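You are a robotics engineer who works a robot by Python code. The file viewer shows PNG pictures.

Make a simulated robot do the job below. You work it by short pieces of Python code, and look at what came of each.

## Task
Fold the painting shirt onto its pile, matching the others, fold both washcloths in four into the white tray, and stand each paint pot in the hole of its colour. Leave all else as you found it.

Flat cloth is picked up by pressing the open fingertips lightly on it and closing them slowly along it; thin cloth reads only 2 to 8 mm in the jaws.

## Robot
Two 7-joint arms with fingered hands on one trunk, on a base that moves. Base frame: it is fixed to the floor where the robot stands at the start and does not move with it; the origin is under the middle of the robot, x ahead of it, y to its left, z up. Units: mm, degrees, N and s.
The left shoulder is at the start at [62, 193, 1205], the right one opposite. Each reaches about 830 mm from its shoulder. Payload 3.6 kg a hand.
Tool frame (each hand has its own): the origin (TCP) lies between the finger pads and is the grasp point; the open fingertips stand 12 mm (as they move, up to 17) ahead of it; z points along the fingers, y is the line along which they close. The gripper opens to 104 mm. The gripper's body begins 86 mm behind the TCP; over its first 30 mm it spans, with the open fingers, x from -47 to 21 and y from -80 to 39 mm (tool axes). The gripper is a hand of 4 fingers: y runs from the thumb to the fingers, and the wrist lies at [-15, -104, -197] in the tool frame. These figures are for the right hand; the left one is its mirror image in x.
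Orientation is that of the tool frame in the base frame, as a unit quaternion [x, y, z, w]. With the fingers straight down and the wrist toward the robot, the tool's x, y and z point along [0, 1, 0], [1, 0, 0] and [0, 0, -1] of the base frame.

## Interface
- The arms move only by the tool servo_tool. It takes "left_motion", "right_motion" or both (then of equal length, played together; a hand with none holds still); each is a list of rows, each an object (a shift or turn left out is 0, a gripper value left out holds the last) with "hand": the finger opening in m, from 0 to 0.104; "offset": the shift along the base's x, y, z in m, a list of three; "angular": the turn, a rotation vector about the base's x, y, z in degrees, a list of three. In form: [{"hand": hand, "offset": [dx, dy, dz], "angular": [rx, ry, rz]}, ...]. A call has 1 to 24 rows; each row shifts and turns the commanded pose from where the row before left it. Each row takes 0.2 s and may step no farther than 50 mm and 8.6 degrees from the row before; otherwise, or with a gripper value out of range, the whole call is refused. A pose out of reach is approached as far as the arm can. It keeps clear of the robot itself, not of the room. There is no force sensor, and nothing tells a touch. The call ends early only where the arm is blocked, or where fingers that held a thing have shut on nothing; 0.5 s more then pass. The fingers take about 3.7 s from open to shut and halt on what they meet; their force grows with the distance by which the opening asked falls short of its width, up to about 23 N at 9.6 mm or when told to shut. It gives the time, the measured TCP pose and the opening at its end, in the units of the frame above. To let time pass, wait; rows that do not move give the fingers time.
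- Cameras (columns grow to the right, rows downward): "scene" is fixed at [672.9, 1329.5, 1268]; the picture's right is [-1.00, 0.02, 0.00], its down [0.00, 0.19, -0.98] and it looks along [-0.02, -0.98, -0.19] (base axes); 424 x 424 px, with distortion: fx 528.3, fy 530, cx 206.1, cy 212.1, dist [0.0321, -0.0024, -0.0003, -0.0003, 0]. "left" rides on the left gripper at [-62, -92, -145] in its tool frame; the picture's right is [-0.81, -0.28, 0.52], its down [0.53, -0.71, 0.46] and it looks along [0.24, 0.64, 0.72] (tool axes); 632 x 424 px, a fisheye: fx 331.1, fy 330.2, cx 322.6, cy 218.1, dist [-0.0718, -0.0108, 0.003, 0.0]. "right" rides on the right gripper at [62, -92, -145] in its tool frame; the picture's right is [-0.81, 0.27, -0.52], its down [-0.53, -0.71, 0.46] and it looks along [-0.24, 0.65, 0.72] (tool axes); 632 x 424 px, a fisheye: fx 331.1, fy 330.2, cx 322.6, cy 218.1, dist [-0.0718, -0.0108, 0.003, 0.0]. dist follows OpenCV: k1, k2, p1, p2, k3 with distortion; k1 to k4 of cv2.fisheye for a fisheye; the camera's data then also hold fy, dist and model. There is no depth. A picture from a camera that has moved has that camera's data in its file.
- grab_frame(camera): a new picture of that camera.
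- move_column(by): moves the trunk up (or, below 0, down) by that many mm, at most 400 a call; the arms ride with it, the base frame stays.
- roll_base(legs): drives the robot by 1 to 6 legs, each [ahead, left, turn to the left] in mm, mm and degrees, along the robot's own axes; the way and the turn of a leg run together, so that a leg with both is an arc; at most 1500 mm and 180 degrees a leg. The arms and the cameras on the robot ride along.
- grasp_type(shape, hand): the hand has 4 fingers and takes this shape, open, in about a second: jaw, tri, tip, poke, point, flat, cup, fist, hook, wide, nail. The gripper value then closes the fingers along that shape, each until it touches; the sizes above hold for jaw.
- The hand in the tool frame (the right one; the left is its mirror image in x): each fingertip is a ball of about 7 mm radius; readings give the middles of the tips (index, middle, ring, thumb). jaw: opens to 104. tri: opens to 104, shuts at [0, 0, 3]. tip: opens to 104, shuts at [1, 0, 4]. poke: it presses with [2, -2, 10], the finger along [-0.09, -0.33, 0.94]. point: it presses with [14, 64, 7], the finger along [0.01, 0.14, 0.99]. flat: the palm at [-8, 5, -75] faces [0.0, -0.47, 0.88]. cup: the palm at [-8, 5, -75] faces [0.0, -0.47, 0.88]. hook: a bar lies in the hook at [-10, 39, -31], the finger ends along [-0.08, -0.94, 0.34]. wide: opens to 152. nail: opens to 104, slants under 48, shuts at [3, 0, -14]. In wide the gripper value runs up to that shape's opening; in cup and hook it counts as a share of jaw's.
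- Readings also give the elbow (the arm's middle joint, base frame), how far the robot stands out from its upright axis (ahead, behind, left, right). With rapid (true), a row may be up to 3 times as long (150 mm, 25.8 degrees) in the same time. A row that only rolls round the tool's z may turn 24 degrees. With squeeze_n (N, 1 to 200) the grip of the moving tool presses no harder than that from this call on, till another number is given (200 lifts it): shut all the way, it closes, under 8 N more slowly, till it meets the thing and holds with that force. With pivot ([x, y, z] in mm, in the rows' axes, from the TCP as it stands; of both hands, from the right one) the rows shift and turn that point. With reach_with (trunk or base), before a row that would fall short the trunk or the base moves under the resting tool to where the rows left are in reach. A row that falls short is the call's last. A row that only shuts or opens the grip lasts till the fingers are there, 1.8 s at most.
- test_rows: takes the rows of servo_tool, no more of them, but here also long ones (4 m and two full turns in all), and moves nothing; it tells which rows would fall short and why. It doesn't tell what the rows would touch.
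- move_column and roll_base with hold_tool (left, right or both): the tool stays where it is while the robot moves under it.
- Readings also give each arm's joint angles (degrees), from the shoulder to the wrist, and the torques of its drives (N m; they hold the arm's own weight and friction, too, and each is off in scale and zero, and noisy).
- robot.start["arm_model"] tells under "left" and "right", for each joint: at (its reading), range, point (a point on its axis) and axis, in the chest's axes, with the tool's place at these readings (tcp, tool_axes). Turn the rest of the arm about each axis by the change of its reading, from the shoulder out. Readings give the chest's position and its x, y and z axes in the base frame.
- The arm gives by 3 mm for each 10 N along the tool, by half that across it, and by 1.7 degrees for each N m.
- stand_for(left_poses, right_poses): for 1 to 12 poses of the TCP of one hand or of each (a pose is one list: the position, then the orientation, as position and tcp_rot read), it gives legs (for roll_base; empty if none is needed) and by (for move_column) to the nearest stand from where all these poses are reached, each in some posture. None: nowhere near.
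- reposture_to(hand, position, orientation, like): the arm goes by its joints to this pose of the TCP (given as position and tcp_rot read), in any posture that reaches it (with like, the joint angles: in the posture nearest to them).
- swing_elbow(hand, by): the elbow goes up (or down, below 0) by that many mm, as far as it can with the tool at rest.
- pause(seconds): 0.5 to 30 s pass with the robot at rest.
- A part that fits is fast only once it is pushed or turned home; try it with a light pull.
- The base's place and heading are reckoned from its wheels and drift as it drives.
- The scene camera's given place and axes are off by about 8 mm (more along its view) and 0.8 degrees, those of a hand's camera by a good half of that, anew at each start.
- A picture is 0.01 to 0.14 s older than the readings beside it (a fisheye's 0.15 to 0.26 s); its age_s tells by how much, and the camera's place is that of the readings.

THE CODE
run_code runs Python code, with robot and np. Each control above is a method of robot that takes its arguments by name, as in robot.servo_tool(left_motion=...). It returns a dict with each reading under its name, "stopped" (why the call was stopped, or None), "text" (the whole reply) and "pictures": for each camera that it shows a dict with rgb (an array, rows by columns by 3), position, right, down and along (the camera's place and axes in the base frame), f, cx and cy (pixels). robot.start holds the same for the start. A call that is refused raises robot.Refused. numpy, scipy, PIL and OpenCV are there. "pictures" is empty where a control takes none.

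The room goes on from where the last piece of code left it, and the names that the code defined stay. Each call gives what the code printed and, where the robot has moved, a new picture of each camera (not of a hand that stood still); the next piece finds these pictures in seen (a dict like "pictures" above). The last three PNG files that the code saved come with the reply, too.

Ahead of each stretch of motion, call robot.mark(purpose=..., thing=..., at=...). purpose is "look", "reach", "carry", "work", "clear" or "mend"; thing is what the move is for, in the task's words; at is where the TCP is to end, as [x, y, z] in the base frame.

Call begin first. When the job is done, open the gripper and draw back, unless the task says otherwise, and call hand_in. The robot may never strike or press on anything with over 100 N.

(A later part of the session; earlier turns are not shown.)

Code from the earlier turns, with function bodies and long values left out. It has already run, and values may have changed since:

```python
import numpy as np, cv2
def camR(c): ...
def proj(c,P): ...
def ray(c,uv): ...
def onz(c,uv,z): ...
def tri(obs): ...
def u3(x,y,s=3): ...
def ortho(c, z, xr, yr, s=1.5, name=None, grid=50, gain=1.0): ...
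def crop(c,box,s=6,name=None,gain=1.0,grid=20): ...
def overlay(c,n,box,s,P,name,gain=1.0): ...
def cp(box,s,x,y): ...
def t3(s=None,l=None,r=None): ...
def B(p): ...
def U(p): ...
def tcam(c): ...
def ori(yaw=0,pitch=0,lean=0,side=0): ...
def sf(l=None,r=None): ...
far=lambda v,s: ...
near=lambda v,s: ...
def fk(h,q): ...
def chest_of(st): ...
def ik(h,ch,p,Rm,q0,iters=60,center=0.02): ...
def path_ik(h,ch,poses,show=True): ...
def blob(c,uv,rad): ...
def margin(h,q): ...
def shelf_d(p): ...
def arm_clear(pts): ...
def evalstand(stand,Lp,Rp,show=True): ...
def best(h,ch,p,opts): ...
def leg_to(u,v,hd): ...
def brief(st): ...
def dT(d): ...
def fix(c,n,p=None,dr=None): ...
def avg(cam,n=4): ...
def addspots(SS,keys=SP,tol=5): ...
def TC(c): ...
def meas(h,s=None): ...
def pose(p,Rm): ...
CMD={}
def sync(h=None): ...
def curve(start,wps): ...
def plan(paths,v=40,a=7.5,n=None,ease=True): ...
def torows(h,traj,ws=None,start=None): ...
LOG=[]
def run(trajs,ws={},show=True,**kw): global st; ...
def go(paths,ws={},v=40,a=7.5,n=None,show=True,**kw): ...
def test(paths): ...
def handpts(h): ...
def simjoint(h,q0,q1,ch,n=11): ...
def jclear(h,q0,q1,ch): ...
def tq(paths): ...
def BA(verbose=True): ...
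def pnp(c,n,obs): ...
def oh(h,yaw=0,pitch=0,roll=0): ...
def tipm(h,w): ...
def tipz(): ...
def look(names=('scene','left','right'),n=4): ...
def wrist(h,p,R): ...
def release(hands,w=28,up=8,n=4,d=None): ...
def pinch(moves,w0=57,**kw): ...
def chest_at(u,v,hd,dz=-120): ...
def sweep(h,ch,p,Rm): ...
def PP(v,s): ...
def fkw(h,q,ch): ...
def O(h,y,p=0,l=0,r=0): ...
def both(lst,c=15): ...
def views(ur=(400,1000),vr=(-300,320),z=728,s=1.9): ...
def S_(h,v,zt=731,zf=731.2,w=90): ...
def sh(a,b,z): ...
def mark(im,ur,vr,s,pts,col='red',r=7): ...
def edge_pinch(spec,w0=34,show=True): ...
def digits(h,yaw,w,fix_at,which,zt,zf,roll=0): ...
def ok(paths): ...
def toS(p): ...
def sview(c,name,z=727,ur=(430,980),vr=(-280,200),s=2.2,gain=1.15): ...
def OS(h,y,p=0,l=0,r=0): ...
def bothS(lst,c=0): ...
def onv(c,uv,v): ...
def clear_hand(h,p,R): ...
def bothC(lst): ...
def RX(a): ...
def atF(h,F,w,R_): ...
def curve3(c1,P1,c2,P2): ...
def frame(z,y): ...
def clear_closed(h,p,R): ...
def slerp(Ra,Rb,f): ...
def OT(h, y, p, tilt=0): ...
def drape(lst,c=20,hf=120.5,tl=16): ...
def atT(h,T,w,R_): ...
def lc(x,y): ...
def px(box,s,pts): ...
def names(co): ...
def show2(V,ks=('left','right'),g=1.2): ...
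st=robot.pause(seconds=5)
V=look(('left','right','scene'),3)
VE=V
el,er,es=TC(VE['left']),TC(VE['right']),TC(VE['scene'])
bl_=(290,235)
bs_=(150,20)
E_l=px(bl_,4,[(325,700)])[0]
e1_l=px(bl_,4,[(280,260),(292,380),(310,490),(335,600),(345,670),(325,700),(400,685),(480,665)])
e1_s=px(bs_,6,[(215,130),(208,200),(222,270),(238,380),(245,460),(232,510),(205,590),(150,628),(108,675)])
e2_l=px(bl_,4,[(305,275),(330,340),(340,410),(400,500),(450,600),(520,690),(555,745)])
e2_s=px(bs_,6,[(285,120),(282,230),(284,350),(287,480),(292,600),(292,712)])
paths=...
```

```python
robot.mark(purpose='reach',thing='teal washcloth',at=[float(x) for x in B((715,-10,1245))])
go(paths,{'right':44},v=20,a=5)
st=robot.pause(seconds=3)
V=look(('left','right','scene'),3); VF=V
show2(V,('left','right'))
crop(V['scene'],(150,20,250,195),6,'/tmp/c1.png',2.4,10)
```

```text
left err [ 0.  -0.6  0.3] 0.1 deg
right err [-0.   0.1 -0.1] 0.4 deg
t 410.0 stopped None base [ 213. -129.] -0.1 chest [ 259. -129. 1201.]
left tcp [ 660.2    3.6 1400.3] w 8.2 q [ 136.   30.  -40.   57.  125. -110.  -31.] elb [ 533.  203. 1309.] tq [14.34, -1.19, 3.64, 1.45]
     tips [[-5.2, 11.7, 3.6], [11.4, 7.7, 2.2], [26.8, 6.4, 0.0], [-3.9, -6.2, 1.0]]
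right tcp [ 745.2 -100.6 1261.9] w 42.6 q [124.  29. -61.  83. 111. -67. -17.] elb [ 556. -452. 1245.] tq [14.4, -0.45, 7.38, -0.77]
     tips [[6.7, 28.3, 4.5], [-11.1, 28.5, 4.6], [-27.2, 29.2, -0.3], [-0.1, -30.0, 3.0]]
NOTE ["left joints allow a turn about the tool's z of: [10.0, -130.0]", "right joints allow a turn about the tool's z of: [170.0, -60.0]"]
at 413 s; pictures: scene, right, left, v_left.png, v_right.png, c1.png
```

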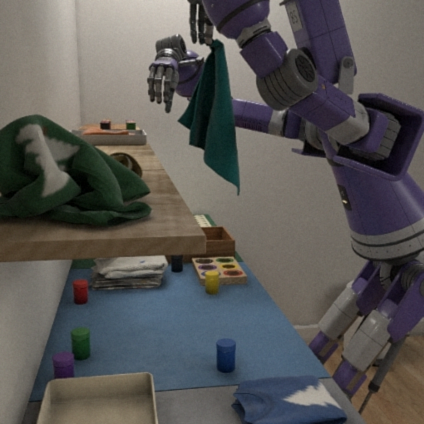

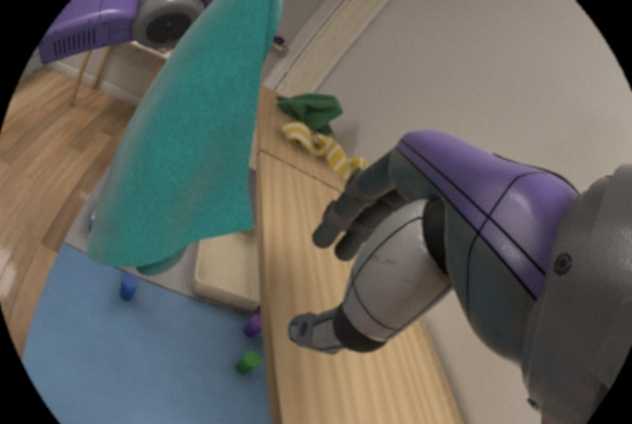

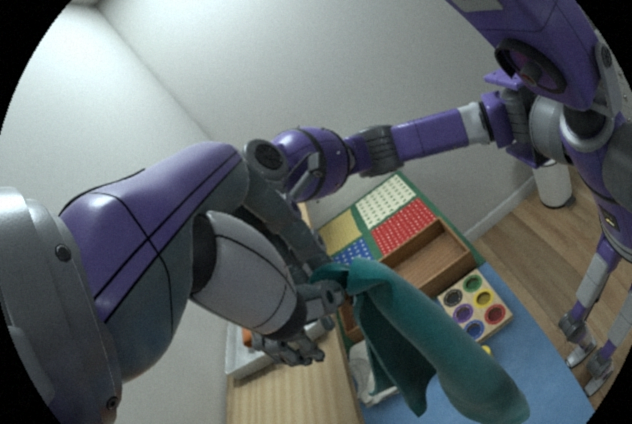

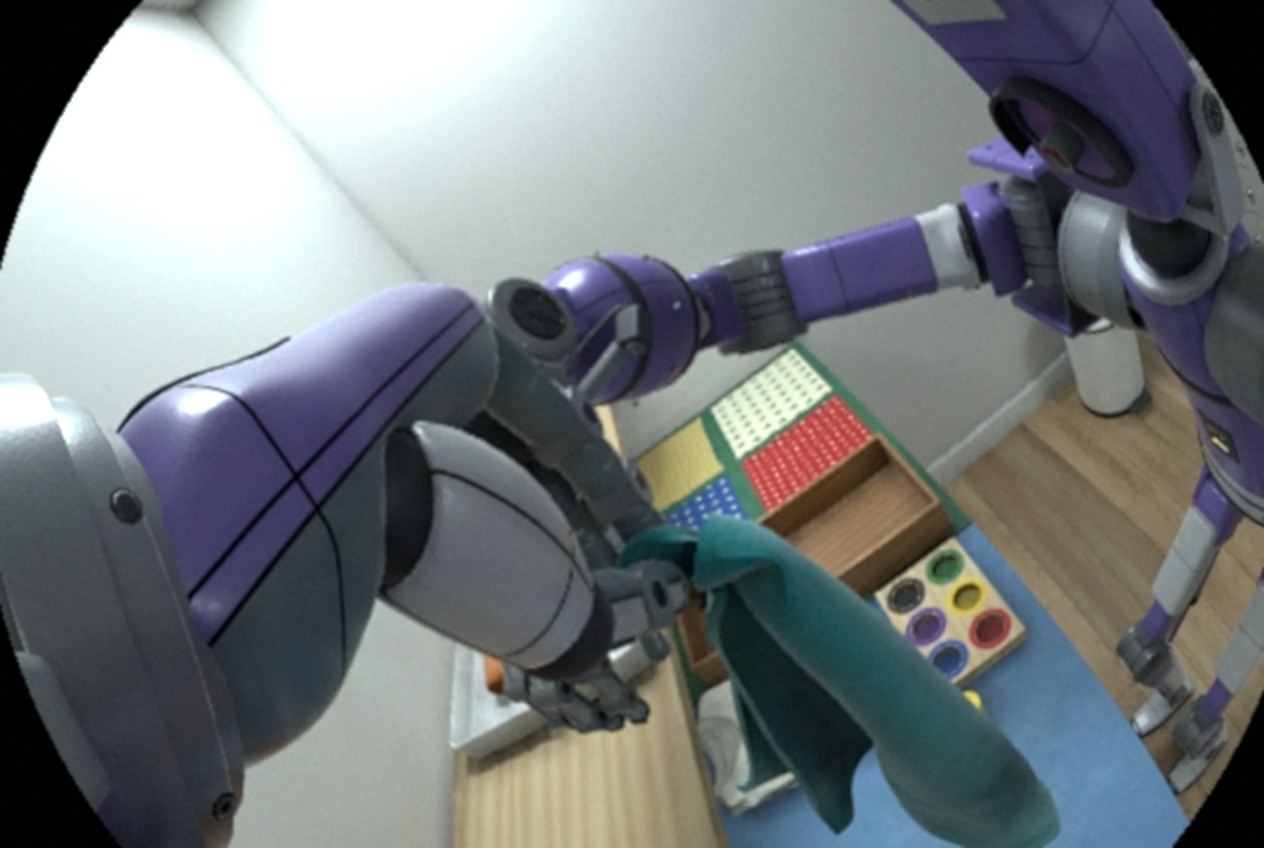

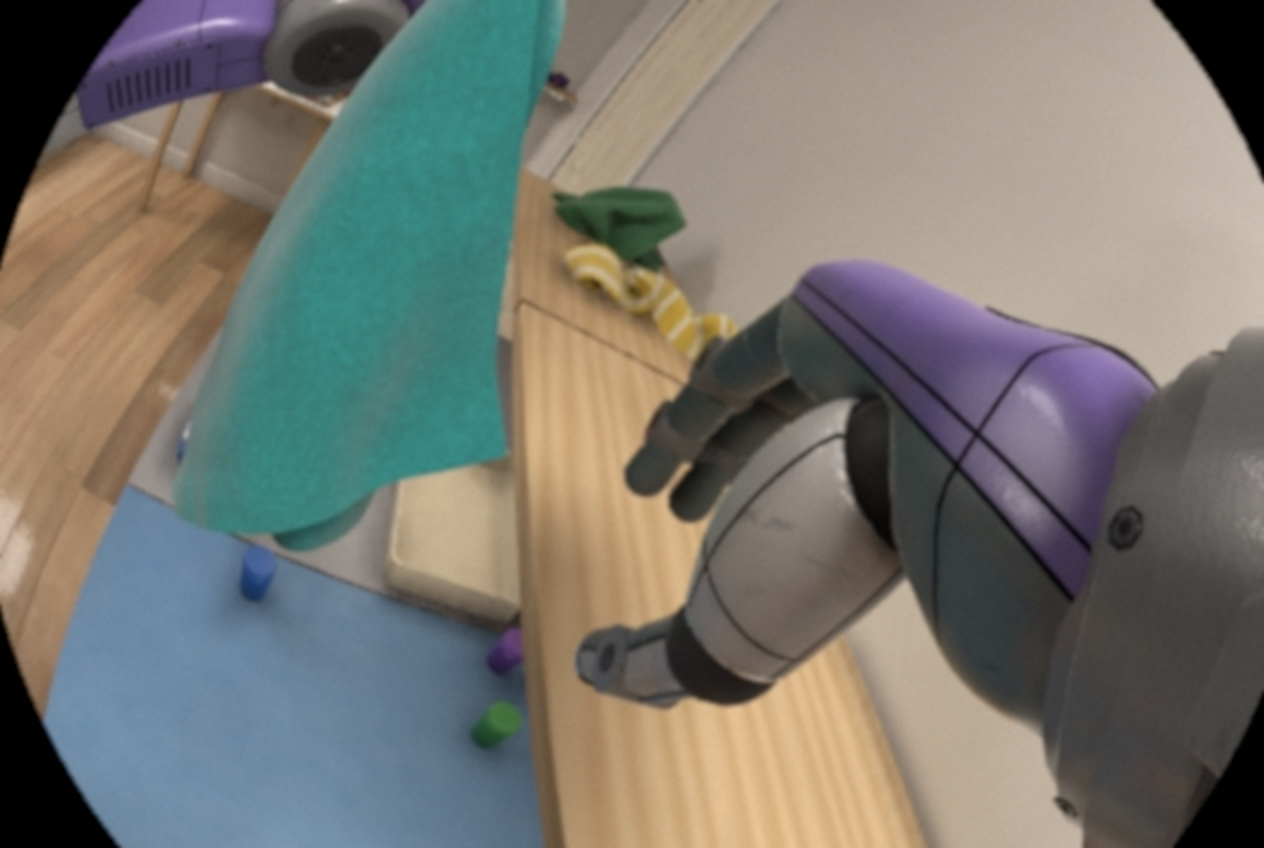

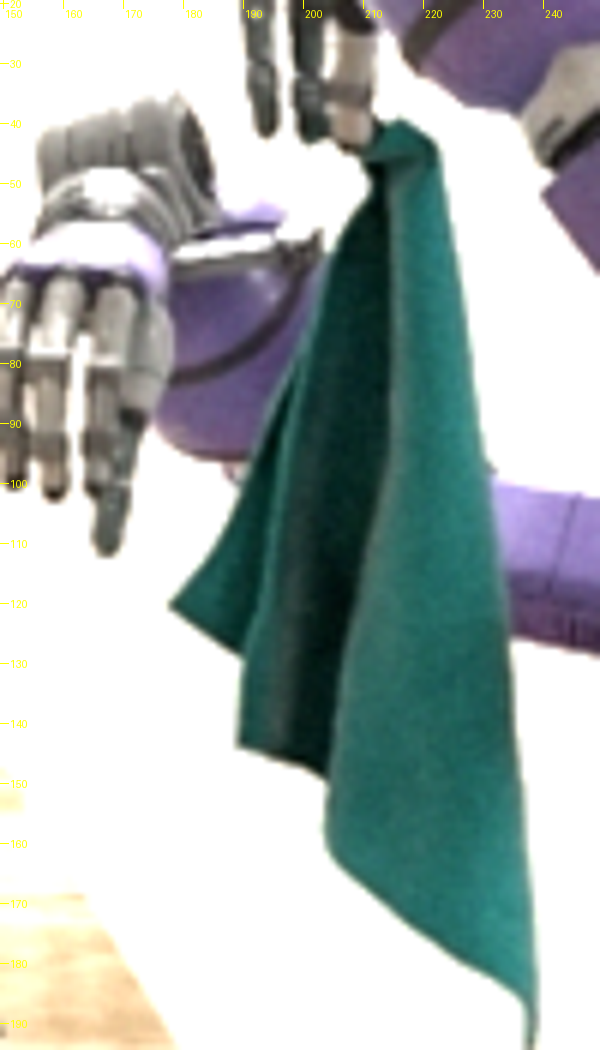

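```python
fl,fr,fs=TC(VF['left']),TC(VF['right']),TC(VF['scene'])
Es=px((150,20),6,[(168,604)])[0]; Er=(252.5,227.5); El=(371.5,393)
print(tri([(fs,Es),(fr,Er)]),tri([(fl,El),(fr,Er)]),tri([(fs,Es),(fr,Er),(fl,El)]))
top_r=[(x/2-.25,y/2-.25) for x,y in [(505,455),(501,420),(497,380),(499,310),(508,250),(520,170),(535,90)]]
top_s=px((150,20),6,[(168,604),(205,555),(240,490),(270,410),(300,345),(330,260),(370,190)])
print(np.round(curve3(fr,top_r,fs,top_s)))
sd_r=[(x/2-.25,y/2-.25) for x,y in [(505,455),(470,463),(430,472),(390,483)]]
sd_s=px((150,20),6,[(168,604),(205,630),(243,657),(290,690)])
print(np.round(curve3(fr,sd_r,fs,sd_s)))
print('B',tri([(fs,px((150,20),6,[(238,745)])[0]),(fl,(419,416))]))
crop(VF['left'],(290,235,450,424),5,'/tmp/c2.png',2.0,20)
```

```text
(array([ 724.5,  -26.2, 1223.9]), [0.0753973821584075, 0.22756435321030077]) (array([ 724.3,  -24.8, 1222.6]), [0.9965087750875414, 1.373736541475263]) (array([ 724.3,  -24.8, 1223.2]), [0.34959455493816044, 1.2126286120889296, 1.2924250395189476])
[[ 724.  -26. 1224.]
 [ 717.  -20. 1234.]
 [ 709.  -17. 1247.]
 [ 695.  -17. 1272.]
 [ 686.  -24. 1295.]
 [ 676.  -17. 1317.]
 [ 664.  -30. 1343.]]
[[ 724.  -26. 1224.]
 [ 714.  -29. 1216.]
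 [ 701.  -32. 1208.]
 [ 688.  -37. 1199.]]
B (array([ 700.2,    6. , 1171.5]), [0.42890245105641234, 0.8884500219140651])
at 413 s; pictures: c2.png
```

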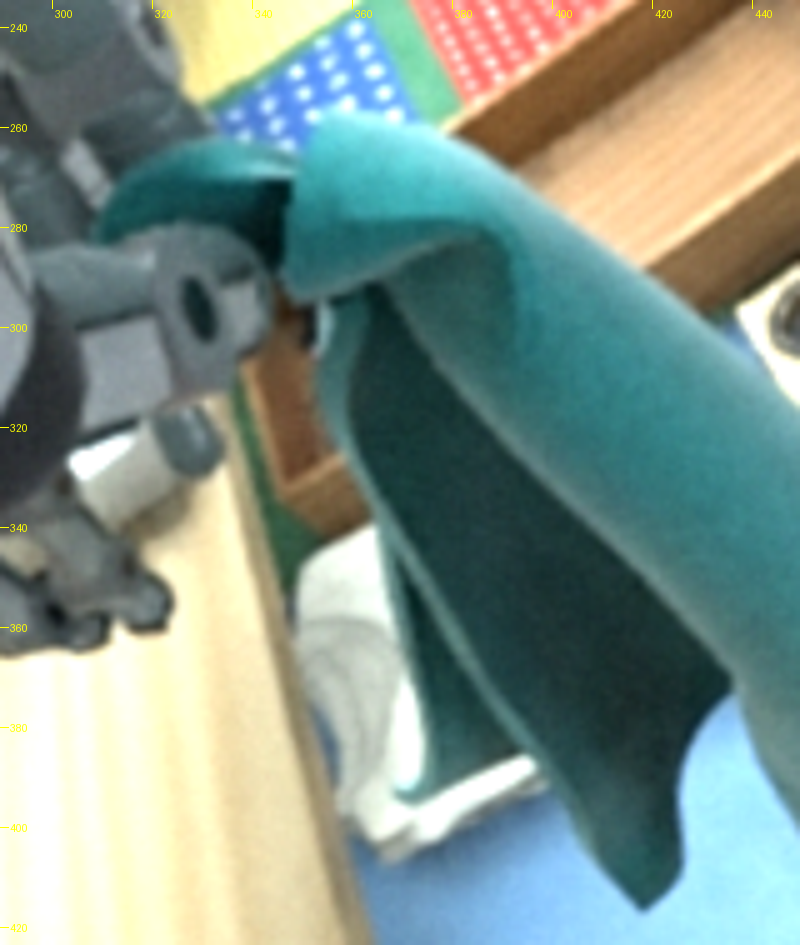

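```python
Rr_=O('right',74,8,0,-28); print(np.round(Rr_,2))
Pp=np.array([699.5,-23.0,1231.])-3*Rr_[:,2]
path=[((755,-60,1245),slerp(CMD['right'][1],Rr_,0.6)),(Pp+[46,-2,-3],Rr_),(Pp+[20,-1,-2],Rr_),(Pp,Rr_)]
print(tq({'right':path})); evalstand((213,-128,0,-10),[],path[1:])
ok({'right':path})
robot.mark(purpose='reach',thing='teal washcloth',at=[float(x) for x in B(Pp)])
go({'right':path},{'right':27},v=16,show=False)
st=robot.pause(seconds=0.5)
V=look(('left','right','scene'),1)
crop(V['right'],(200,130,420,380),4,'/tmp/c2.png',1.5,20)
crop(V['left'],(290,235,450,424),5,'/tmp/c3.png',2.0,20)
crop(V['scene'],(150,20,250,195),6,'/tmp/c1.png',2.4,10)
print(st['left_width'],st['left_fingertips'])
```

```text
[[-0.9  0.3 -0.4]
 [ 0.2  0.9  0.2]
 [ 0.5  0.1 -0.9]]
['every row is in reach']
   right [ 746.8  -25.7 1230.6] m 27 [131.   4. -79.  38. 137. -85. -24.] elb [ 577. -313. 1284.] ez 1225..1315 shelf 202
   right [ 720.8  -24.7 1231.6] m 32 [127.   9. -69.  53. 127. -82. -14.] elb [ 582. -342. 1265.] ez 1191..1328 shelf 200
   right [ 700.8  -23.7 1233.6] m 35 [126.  12. -69.  61. 127. -80. -10.] elb [ 581. -359. 1262.] ez 1175..1335 shelf 205
8.2 [[-5.2, 11.7, 3.6], [11.4, 7.7, 2.2], [26.8, 6.4, 0.0], [-3.9, -6.2, 1.0]]
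at 416 s; pictures: scene, right, c2.png, c3.png, c1.png
```

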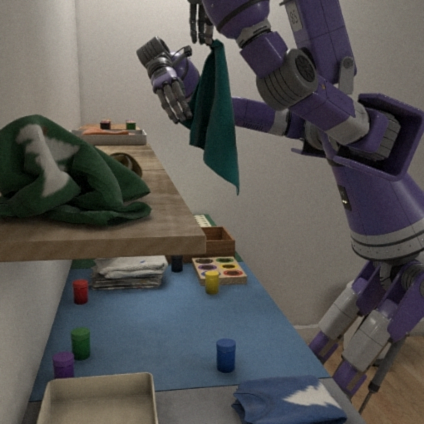

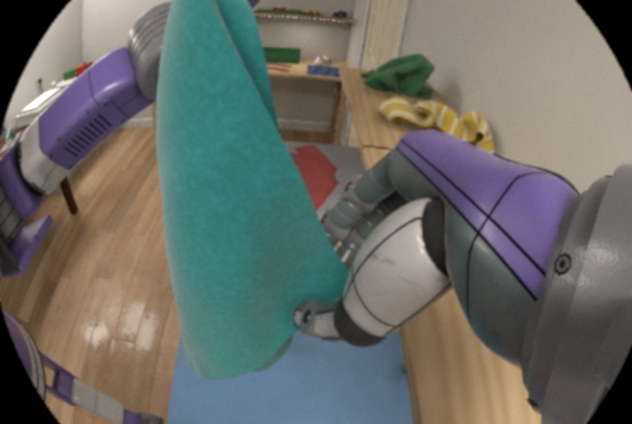

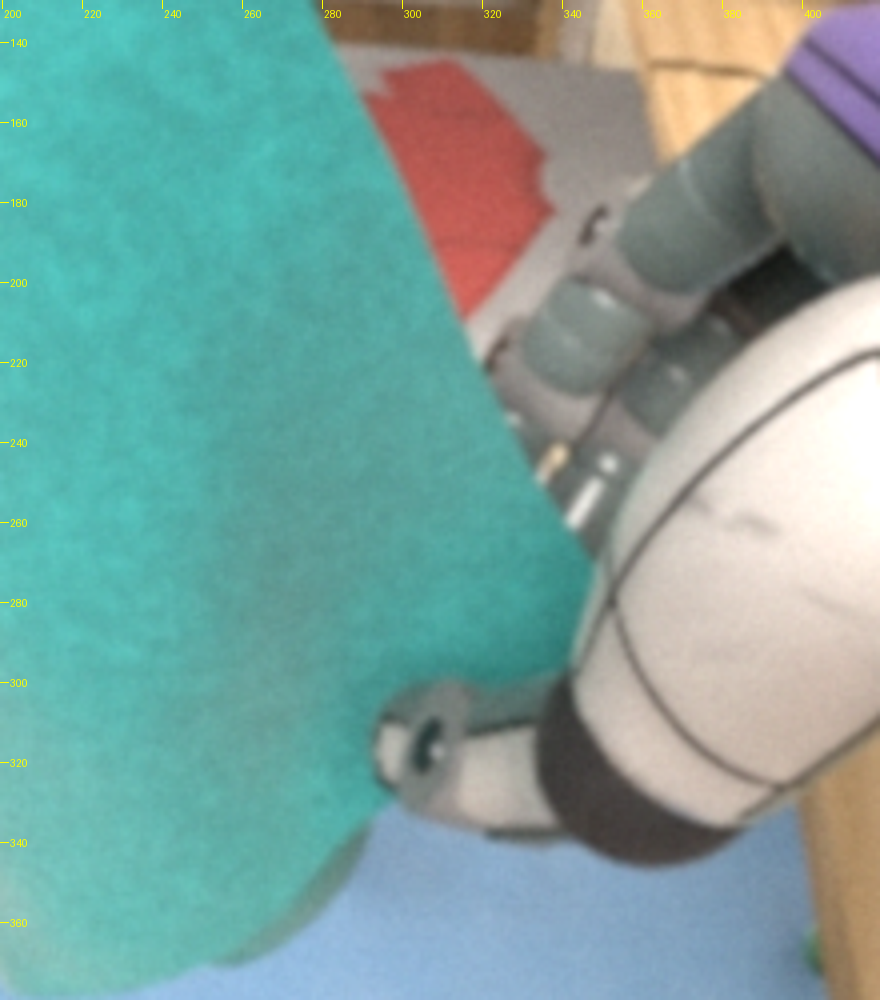

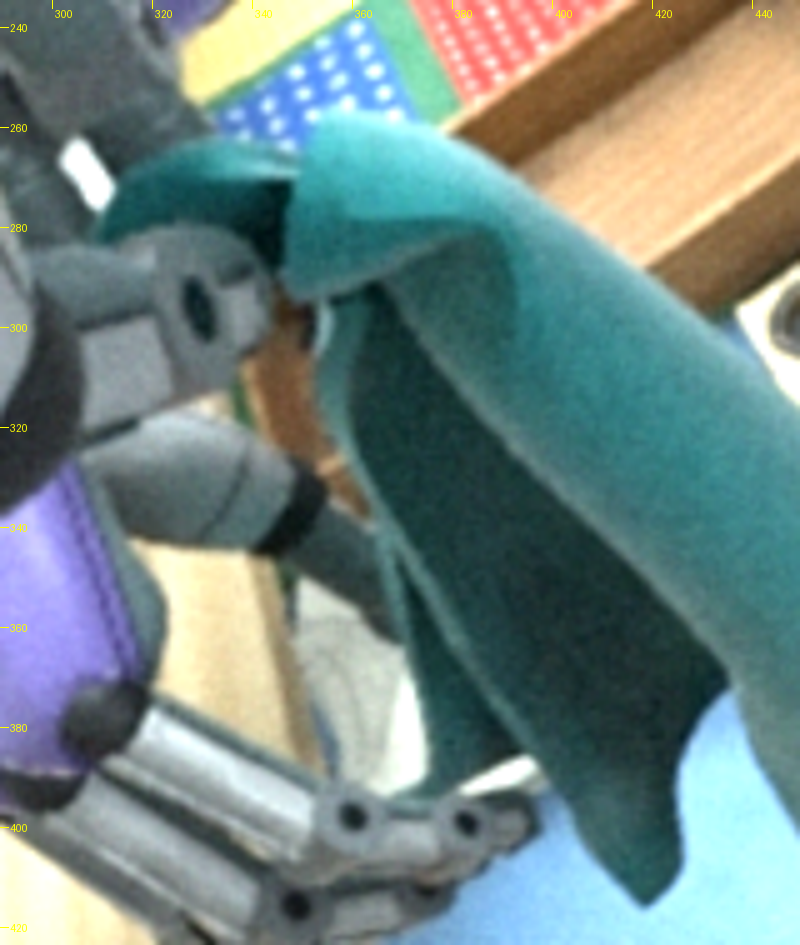

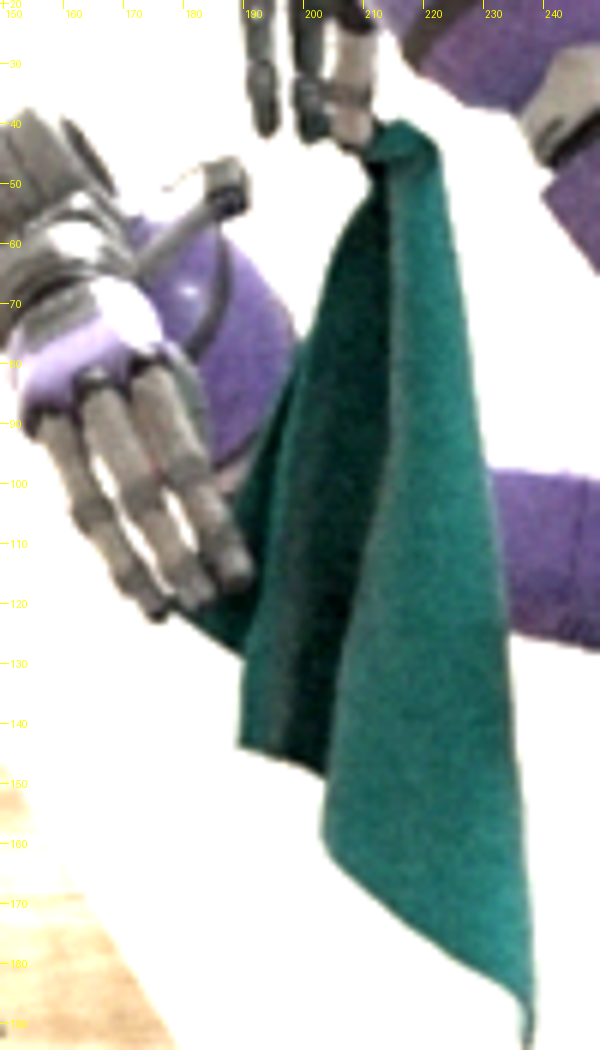

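```python
p=CMD['right'][0].copy()
run({'right':[(p+np.array([-2,0,-1.5])*min(1,(i+1)/2),Rr_) for i in range(5)]},{'right':[20,12,0,0,0]},show=False)
st=robot.pause(seconds=0.5)
print(st['right_width'],st['right_fingertips'],st['left_width'],st['left_fingertips'])
V=look(('right','scene'),1)
crop(V['right'],(200,130,420,380),4,'/tmp/c2.png',1.5,20)
crop(V['scene'],(150,20,250,195),6,'/tmp/c1.png',2.4,10)
```

```text
0.0 [[6.5, 4.8, 4.9], [-13.2, 3.0, 4.5], [-27.7, 0.0, -0.5], [0.3, -9.9, 4.2]] 8.2 [[-5.2, 11.7, 3.6], [11.4, 7.7, 2.2], [26.8, 6.4, 0.0], [-3.9, -6.2, 1.0]]
at 420 s; pictures: scene, right, c2.png, c1.png
```

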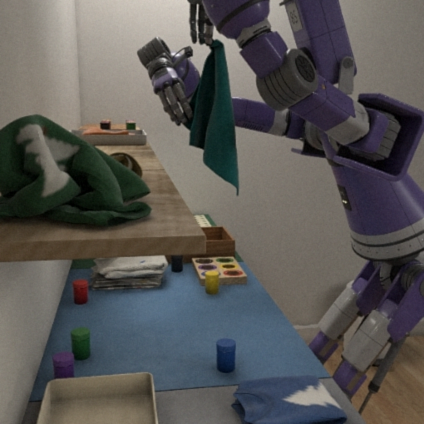

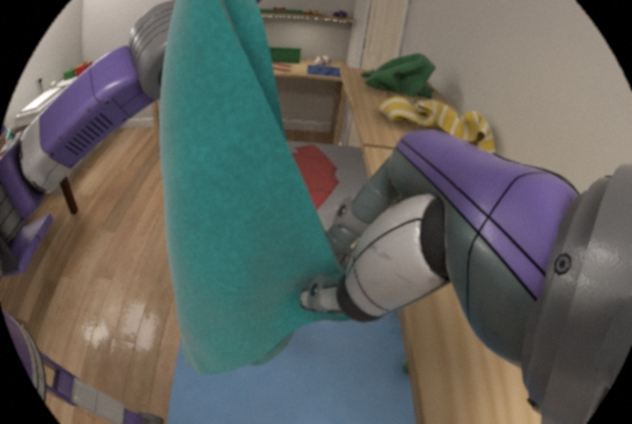

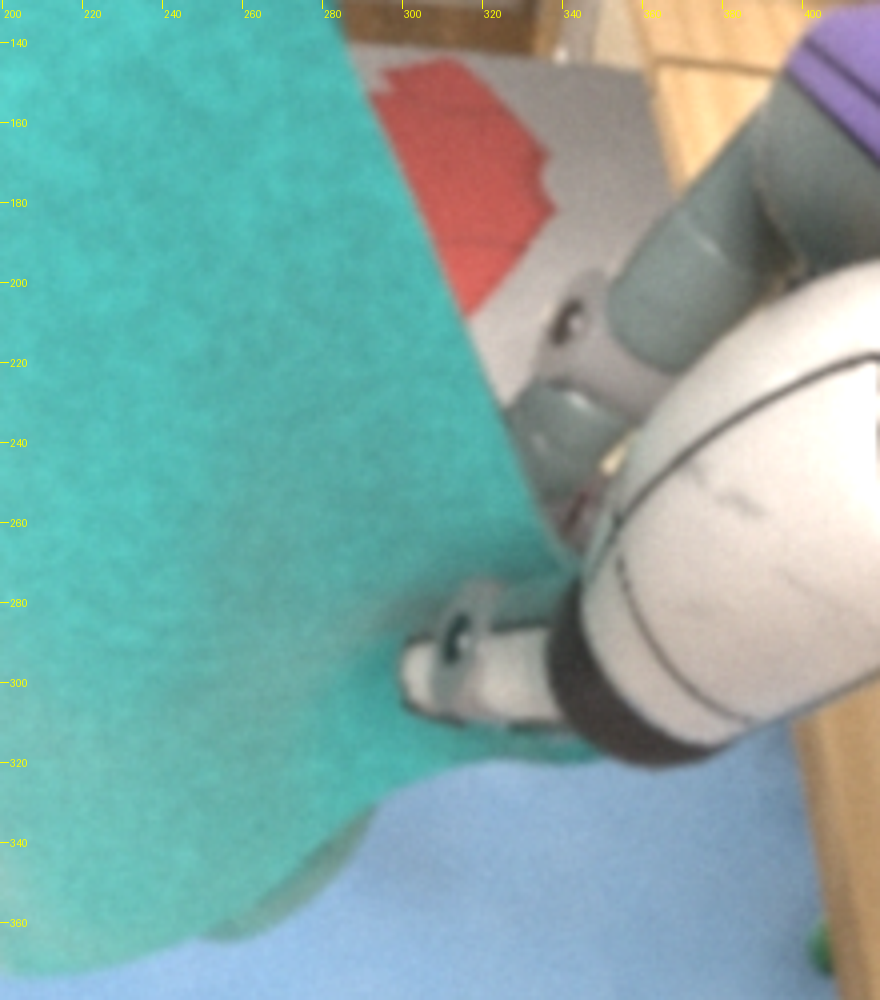

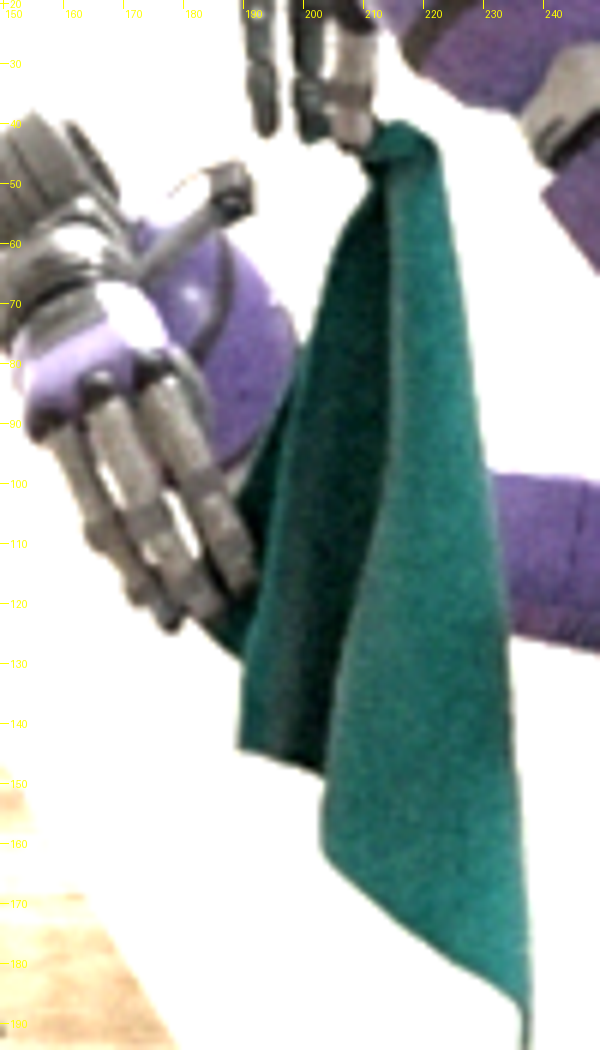

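```python
paths={'left':[((655,25,1380),O('left',72,20)),((655,60,1345),O('left',42,20)),((660,108,1310),O('left',10,20))],
       'right':[((700,-62,1252),O('right',58,12,0,-20)),((685,-95,1280),O('right',36,16,0,-10)),((660,-112,1310),O('right',10,20))]}
for a_,b_ in zip(paths['left'],paths['right']): print(np.linalg.norm(np.array(a_[0])-b_[0]))
ok(paths)
robot.mark(purpose='work',thing='teal washcloth',at=[float(x) for x in B((660,-112,1310))])
go(paths,v=16,a=5)
st=robot.pause(seconds=0.7)
V=look(('left','right','scene'),1)
show2(V,('left','right'),1.4)
crop(V['scene'],(150,40,270,220),5,'/tmp/c1.png',2.4,10)
```

```text
161.17692142487397
170.73371078963874
220.0
left err [ 0.7 -0.9  0.5] 0.2 deg
right err [0.6 0.6 0.2] 0.3 deg
t 423.8 stopped None base [ 213. -129.] -0.1 chest [ 260. -128. 1201.]
left tcp [ 660.8  106.3 1310.5] w 8.4 q [134.  65. -51. 118.  83. -94.  42.] elb [ 417.  337. 1256.] tq [8.2, -1.76, 4.74, -2.24]
     tips [[-4.8, 11.3, 3.6], [11.1, 9.1, 3.5], [26.8, 6.4, 0.0], [-1.0, -5.8, 1.6]]
right tcp [ 660.8 -112.2 1310.2] w 0.0 q [153.  26. -75. 112.  77. -94.  77.] elb [ 505. -433. 1375.] tq [9.96, -0.23, 5.93, -3.87]
     tips [[6.5, 4.8, 4.9], [-11.0, 1.6, 5.4], [-27.7, 0.0, -0.5], [-0.9, -7.2, 4.3]]
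NOTE ["left joints allow a turn about the tool's z of: [140.0, -60.0]", "right joints allow a turn about the tool's z of: [70.0, -160.0]"]
at 425 s; pictures: scene, right, left, v_left.png, v_right.png, c1.png
```

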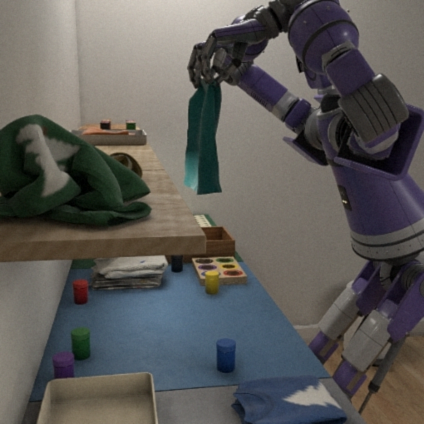

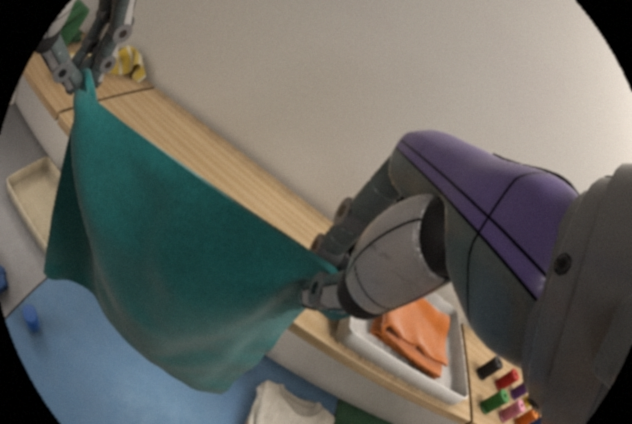

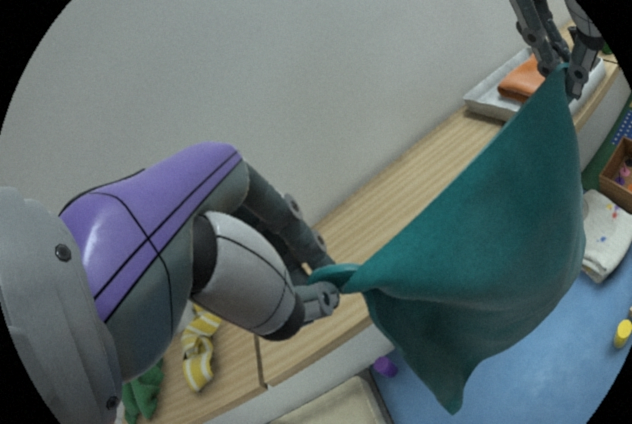

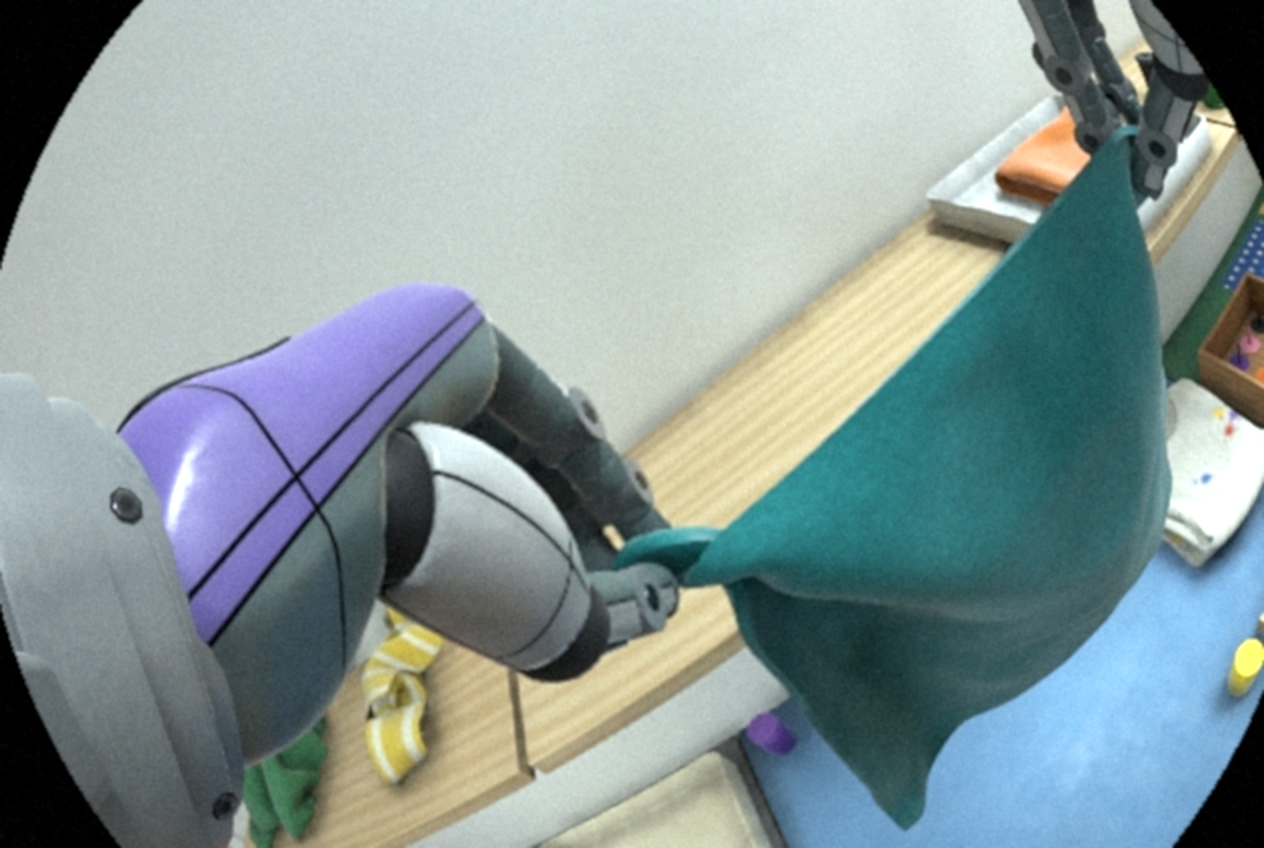

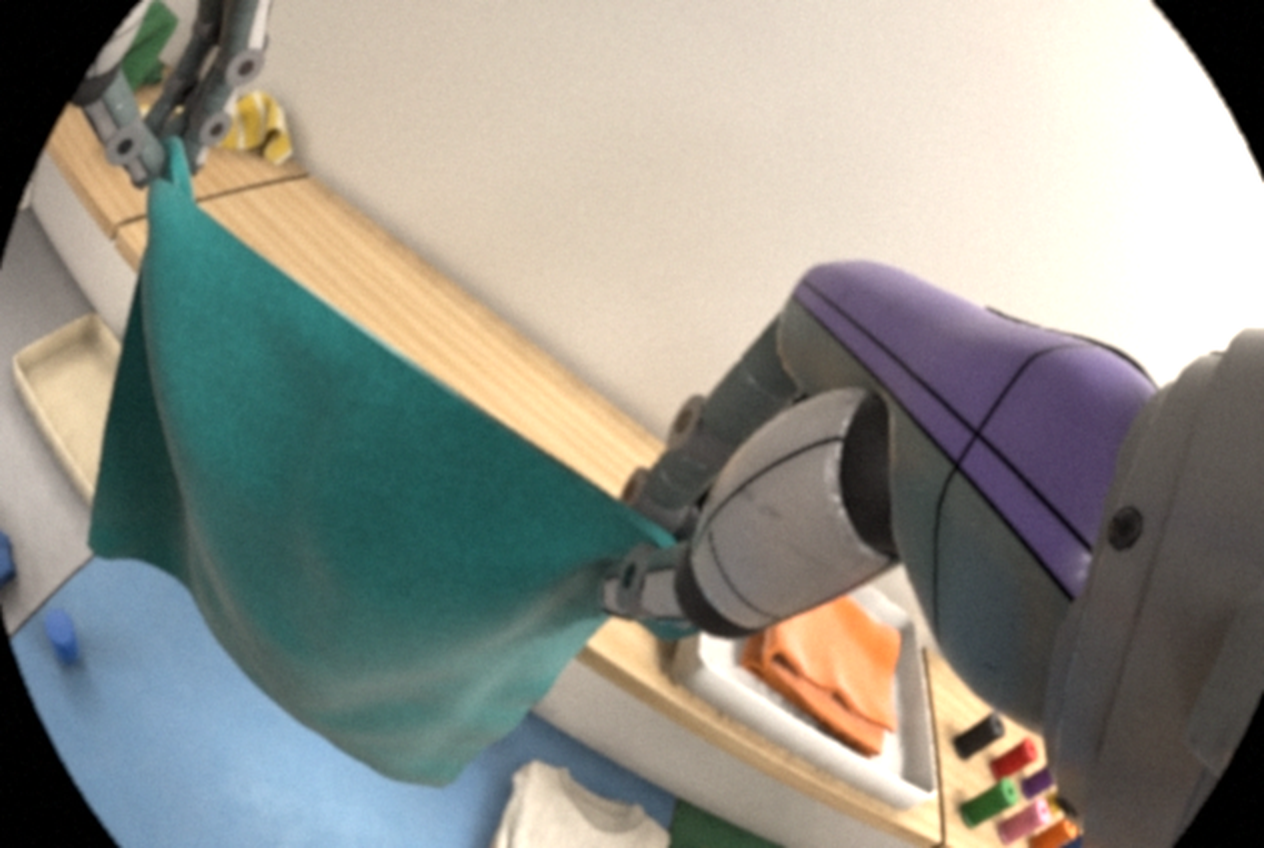

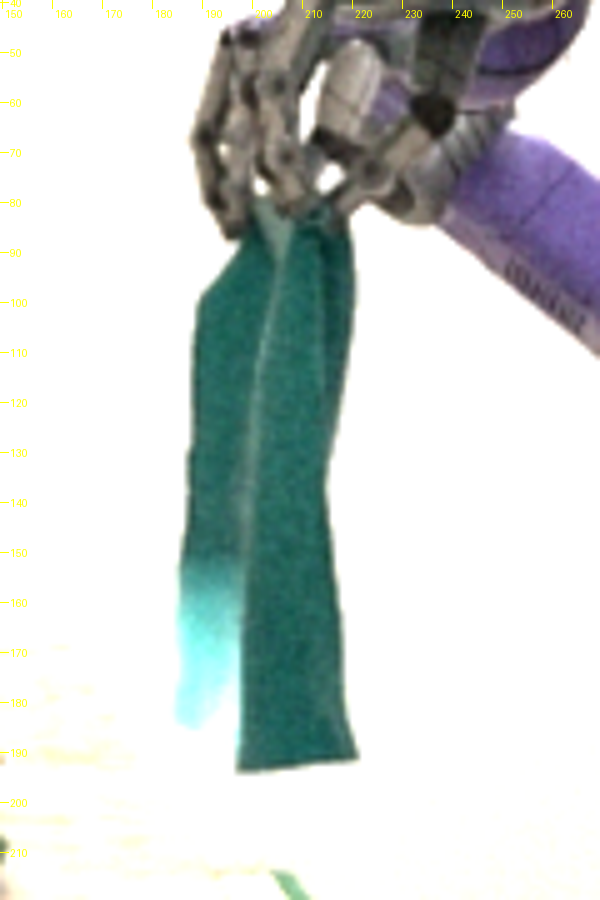

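```python
gl,gr,gs=TC(V['left']),TC(V['right']),TC(V['scene'])
h2=lambda P:[(x/2-.25,y/2-.25) for x,y in P]
print('B',tri([(gl,(453,414)),(gr,(45.5,276.5)),(gs,px((150,40),5,[(238,772)])[0])]))
top_l=h2([(690,583),(725,530),(800,465),(900,380),(1000,265),(1070,190),(1120,130)]); top_r=h2([(165,180),(197,203),(300,280),(400,355),(500,425),(600,490),(675,542)])
print(np.round(curve3(gl,top_l,gr,top_r)))
bot_r=h2([(92,553),(150,563),(190,600),(240,675),(310,735),(390,775),(445,785)]); bot_l=h2([(905,828),(925,780),(965,720),(1040,680),(1120,605),(1160,545),(1172,490)])
print(np.round(curve3(gr,bot_r,gl,bot_l)))
print('D',tri([(gr,(222,392)),(gs,px((150,40),5,[(185,728)])[0])]))
print(type(LOG),len(LOG)); print(type(LOG[-1]), LOG[-1] if len(str(LOG[-1]))<600 else str(LOG[-1])[:600])
```

```text
B (array([ 664.1,  113.2, 1062.6]), [12.095955772820163, 12.070150628421565, 15.928150074516434])
[[ 659.   98. 1303.]
 [ 649.   80. 1315.]
 [ 640.   57. 1323.]
 [ 621.   31. 1338.]
 [ 649.  -21. 1323.]
 [ 648.  -59. 1326.]
 [ 648.  -98. 1329.]]
[[   647.    116.   1061.]
 [   587.     -6.   1262.]
 [   666.     37.   1092.]
 [  1025.    160.    212.]
 [ -1463.   -296.   6121.]
 [  8082.  -1651. -15337.]
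 [   692.   -138.   1066.]]
D (array([ 693.6, -138.9, 1054.2]), [2.6362762754211846, 1.3524063582458856])
<class 'list'> 126
<class 'dict'> {'stopped': None, 'text': "time: 423.8\nleft_position: [638.9, 199.5, 1310.5]\nleft_tcp_rot: [0.706, 0.686, 0.122, 0.125]\nleft_width: 8.4\nleft_shape: jaw\nleft_fingertips: [[-4.8, 11.3, 3.6], [11.1, 9.1, 3.5], [26.8, 6.4, 0.0], [-1.0, -5.8, 1.6]]\nleft_joint angles: [134.1, 65.2, -51.1, 118.4, 83.3, -93.7, 42.0]\nleft_joint torques: [8.2, -1.76, 4.74, -2.24, -0.5, 0.75, -0.02]\nleft_elbow: [365.0, 393.0, 1256.0]\nright_position: [670.0, -16.8, 1310.2]\nright_tcp_rot: [0.579, 0.797, 0.141, 0.1]\nright_width: 0.0\nright_shape: jaw\nright_fingertips: [[6.5, 4.8, 4.9], [-11.0, 1.6, 5.4], [-27.7,
at 425 s; pictures: none, as the robot has not moved
```

```python
def ypr(h,Rm):
    y=Rm[:,1]; s=1 if h=='left' else -1
    return round(-s*np.degrees(np.arctan2(y[1],y[0]))),round(np.degrees(np.arcsin(y[2]))),round(np.degrees(np.arcsin(Rm[2,0])))
for i,s_ in enumerate(LOG):
    if 215<s_['time']<340:
        out=f"{i} t{s_['time']:.0f} ch{np.round(U(s_['chest position'])).astype(int)} "
        for h in ('left','right'):
            p,r=meas(h,s_); out+=f" | {np.round(p).astype(int)} {ypr(h,r)} w{s_[h+'_width']:.0f}"
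        print(out)
```

```text
65 t216 ch[ 211 -372 1095]  | [ 970 -291  971] (12, 51, 1) w0 | [ 974 -437  972] (12, 51, -1) w0
66 t220 ch[ 211 -372 1095]  | [ 868 -293  911] (12, 38, 1) w0 | [ 872 -439  911] (12, 38, -1) w0
67 t227 ch[ 211 -372 1095]  | [ 768 -298  794] (12, 20, 2) w0 | [ 772 -444  794] (12, 20, -2) w0
68 t232 ch[ 211 -372 1095]  | [ 728 -295  855] (12, 4, 2) w26 | [ 732 -447  854] (12, 4, -2) w27
69 t235 ch[ 211 -372 1095]  | [ 615 -241 1169] (12, 18, 0) w26 | [ 608 -530 1169] (12, 18, 0) w27
70 t244 ch[ 206   38 1202]  | [ 743  183 1145] (0, 58, 0) w40 | [ 645 -160 1030] (3, 11, 47) w41
71 t248 ch[ 206   38 1202]  | [ 772  183 1162] (0, 23, 0) w0 | [ 645 -160 1030] (3, 11, 47) w41
72 t250 ch[ 207   38 1202]  | [ 705  167 1331] (6, 14, 0) w0 | [ 645 -160 1030] (3, 11, 47) w41
73 t256 ch[ 207   38 1202]  | [ 705  167 1330] (6, 14, 0) w0 | [ 665   -8 1147] (-68, 54, 36) w39
74 t260 ch[ 207   38 1201]  | [ 705  167 1330] (6, 14, 0) w0 | [ 707    9 1148] (-68, 54, 36) w0
75 t263 ch[ 207   38 1201]  | [ 635  174 1330] (-1, 26, -10) w0 | [ 634  -67 1330] (4, 28, 0) w0
76 t269 ch[ 207   38 1202]  | [ 728  139 1008] (0, 16, -16) w0 | [ 728 -103 1007] (4, 15, 0) w0
77 t275 ch[ 207   38 1201]  | [688 139 762] (7, -13, -11) w0 | [ 688 -102  762] (4, -14, 0) w0
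78 t280 ch[ 207   38 1201]  | [572 140 850] (6, -7, -16) w0 | [ 572 -102  851] (4, -8, 0) w0
79 t283 ch[ 207   38 1202]  | [654 143 752] (7, -15, -11) w0 | [ 654 -100  753] (4, -16, 0) w0
80 t284 ch[ 207   38 1202]  | [654 143 749] (7, -15, -11) w0 | [660 -97 748] (4, -16, 0) w0
81 t286 ch[ 207   38 1202]  | [664 143 763] (7, -15, -11) w26 | [669 -97 761] (4, -16, 0) w24
82 t289 ch[ 207   38 1201]  | [612 155 773] (86, 4, 3) w37 | [ 614 -266  851] (78, 4, -3) w35
83 t291 ch[ 207   38 1201]  | [609 160 736] (88, 8, 2) w37 | [ 615 -266  851] (78, 4, -3) w35
84 t293 ch[ 206   38 1201]  | [610 144 736] (88, 8, 2) w1 | [ 614 -267  850] (78, 4, -3) w35
85 t294 ch[ 207   38 1202]  | [610 137 762] (88, 4, 2) w0 | [ 615 -267  850] (78, 4, -3) w35
86 t296 ch[ 207   38 1202]  | [611 128 736] (88, 4, 2) w39 | [ 615 -266  850] (78, 4, -3) w35
87 t298 ch[ 206   38 1202]  | [611 120 736] (88, 4, 2) w11 | [ 615 -267  850] (78, 4, -3) w35
88 t300 ch[ 206   38 1202]  | [612  77 812] (88, -2, 2) w3 | [ 615 -266  850] (78, 4, -3) w35
89 t303 ch[ 206   38 1202]  | [615 -79 768] (88, -18, 2) w2 | [ 615 -266  850] (78, 4, -3) w35
90 t305 ch[ 207   38 1201]  | [ 611 -100  829] (88, 2, 2) w29 | [ 615 -267  850] (78, 4, -3) w35
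91 t308 ch[ 207   38 1201]  | [640 164 862] (65, 6, 2) w29 | [634 -46 778] (29, -6, 0) w28
92 t309 ch[ 207   38 1201]  | [640 164 862] (65, 6, 2) w29 | [633 -46 757] (29, -6, 0) w28
93 t311 ch[ 207   38 1201]  | [640 164 862] (65, 6, 2) w29 | [626 -50 755] (29, -6, 0) w0
94 t313 ch[ 207   38 1201]  | [640 164 862] (65, 6, 2) w29 | [ 563 -102  768] (5, 10, 0) w0
95 t314 ch[ 207   38 1201]  | [640 164 862] (65, 6, 2) w29 | [ 560 -102  757] (5, 12, 0) w0
96 t315 ch[ 207   38 1201]  | [640 164 862] (65, 6, 2) w29 | [ 552 -103  773] (5, 12, 0) w23
97 t318 ch[ 207   38 1201]  | [640 164 862] (65, 6, 2) w29 | [608 -51 825] (82, -4, -1) w43
98 t321 ch[ 207   38 1201]  | [640 164 862] (65, 6, 2) w29 | [554 -74 750] (86, 3, 0) w43
99 t322 ch[ 207   38 1202]  | [640 164 862] (65, 6, 2) w29 | [609  12 788] (88, -8, 0) w43
100 t324 ch[ 206   38 1202]  | [640 164 862] (65, 6, 2) w29 | [602  13 740] (89, -10, 0) w43
101 t326 ch[ 206   38 1202]  | [640 164 862] (65, 6, 2) w29 | [602  -4 742] (89, -10, 0) w0
102 t329 ch[ 206   38 1202]  | [640 164 862] (65, 6, 2) w29 | [625 -72 920] (62, 4, 0) w0
103 t334 ch[ 207   38 1201]  | [ 650  185 1281] (14, 20, 0) w29 | [ 675 -162 1325] (4, 20, 0) w0
at 425 s; pictures: none, as the robot has not moved
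```

```python
cT=-2; hfT=110
D1=drape([(668,1200,20,.3),(700,1075,22,.6),(745,998,20,1),(774,976,18,1)],cT,hfT,-8)
D2=drape([(760,962,16,1),(712,957,12,1),(678,930,8,1),(640,890,3,1),(606,853,-3,1)],cT,hfT,-8)
D3=drape([(600,832,-6,1),(625,815,-9,1),(670,790,-12,1),(705,762,-15,1),(720,749,-15,1)],cT,hfT,-8)
allp={h:D1[h]+D2[h]+D3[h] for h in D1}
print(tq(allp))
for h in allp: print(h,[round(clear_closed(h,p,r)) for p,r in allp[h]])
evalstand((213,-128,0,-10),[allp['left'][i] for i in (1,3,8,9,13)],[allp['right'][i] for i in (1,3,8,9,13)])
```

```text
['every row is in reach']
left [97, 52, 35, 27, 43, 70, 108, 158, 203, 222, 224, 234, 244, 247]
right [96, 52, 38, 32, 48, 74, 112, 162, 207, 226, 228, 239, 234, 237]
   left (700, 108, 1075) m 4 [ 57.  54. -13. 140.  37. -89.  39.] elb [ 398.  314. 1048.] ez 941..1270 shelf 261
   left (774, 108, 976) m 23 [ 49.   1.   9. 121.   4. -89. -16.] elb [425.  74. 919.] ez 918..1280 shelf 167
   left (606, 108, 853) m 7 [ 24. -13.  15. 137.  -5. -98. -28.] elb [299.   4. 888.] ez 881..1226 shelf 279
   left (600, 108, 832) m 10 [ 22. -10.  13. 134.  -5. -97. -24.] elb [287.  19. 885.] ez 881..1220 shelf 279
   left (720, 108, 749) m 51 [ 83.  48. -86.  93.  43. -62.  52.] elb [ 472.  277. 1072.] ez 902..1189 shelf 197
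   right (700, -112, 1075) m 15 [ 153.   17. -120.  129.   49.  -75.  121.] elb [ 528. -385. 1370.] ez 952..1432 shelf 261
   right (774, -112, 976) m 33 [ 126.   21. -113.  111.   34.  -73.  105.] elb [ 576. -405. 1235.] ez 933..1363 shelf 167
   right (606, -112, 853) m 20 [ 122.   13. -125.  124.   42.  -75.  124.] elb [ 587. -366. 1212.] ez 888..1321 shelf 205
   right (600, -112, 832) m 22 [ 114.   16. -121.  122.   40.  -76.  117.] elb [ 584. -381. 1172.] ez 886..1290 shelf 200
   right (720, -112, 749) m 39 [ 86.  16. -90.  81.  41. -69.  70.] elb [ 543. -379. 1041.] ez 920..1192 shelf 197
at 425 s; pictures: scene
```

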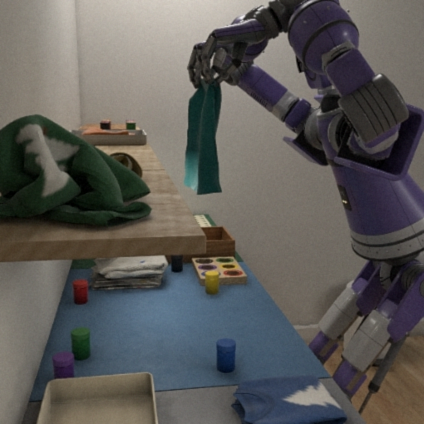

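```python
cT=12
D1=drape([(672,1200,20,.3),(704,1075,21,.6),(745,998,20,1),(772,982,18,1)],cT,hfT,-8)
ok(D1)
robot.mark(purpose='work',thing='teal washcloth',at=[float(x) for x in B((720,cT-hfT,749))])
go(D1,v=24,a=5)
st=robot.pause(seconds=0.7)
V=look(('left','right','scene'),1)
show2(V,('left','right'),1.4)
crop(V['scene'],(120,240,240,360),8,'/tmp/c1.png',2.2,10)
```

```text
left err [ 0.5 -0.9 -0. ] 0.5 deg
right err [0.3 1.1 0.3] 0.3 deg
t 428.4 stopped None base [ 213. -129.] -0.1 chest [ 259. -128. 1204.]
left tcp [772.6 120.3 982. ] w 8.4 q [ 95.  66. -76. 121.  30. -62.  59.] elb [ 421.  338. 1147.] tq [10.68, 3.09, 7.48, 1.21]
     tips [[-4.8, 11.3, 3.6], [11.1, 9.1, 3.5], [26.8, 6.4, 0.0], [-1.0, -5.8, 1.6]]
right tcp [772.5 -97.7 982.3] w 0.0 q [ 121.   20. -107.  109.   33.  -77.  100.] elb [ 579. -402. 1216.] tq [13.58, 0.6, 7.68, -0.75]
     tips [[6.5, 4.8, 4.9], [-11.0, 1.6, 5.4], [-27.7, 0.0, -0.5], [-0.9, -7.2, 4.3]]
NOTE ["left joints allow a turn about the tool's z of: [210.0, -120.0]", "right joints allow a turn about the tool's z of: [100.0, -70.0]"]
at 430 s; pictures: scene, right, left, v_left.png, v_right.png, c1.png
```

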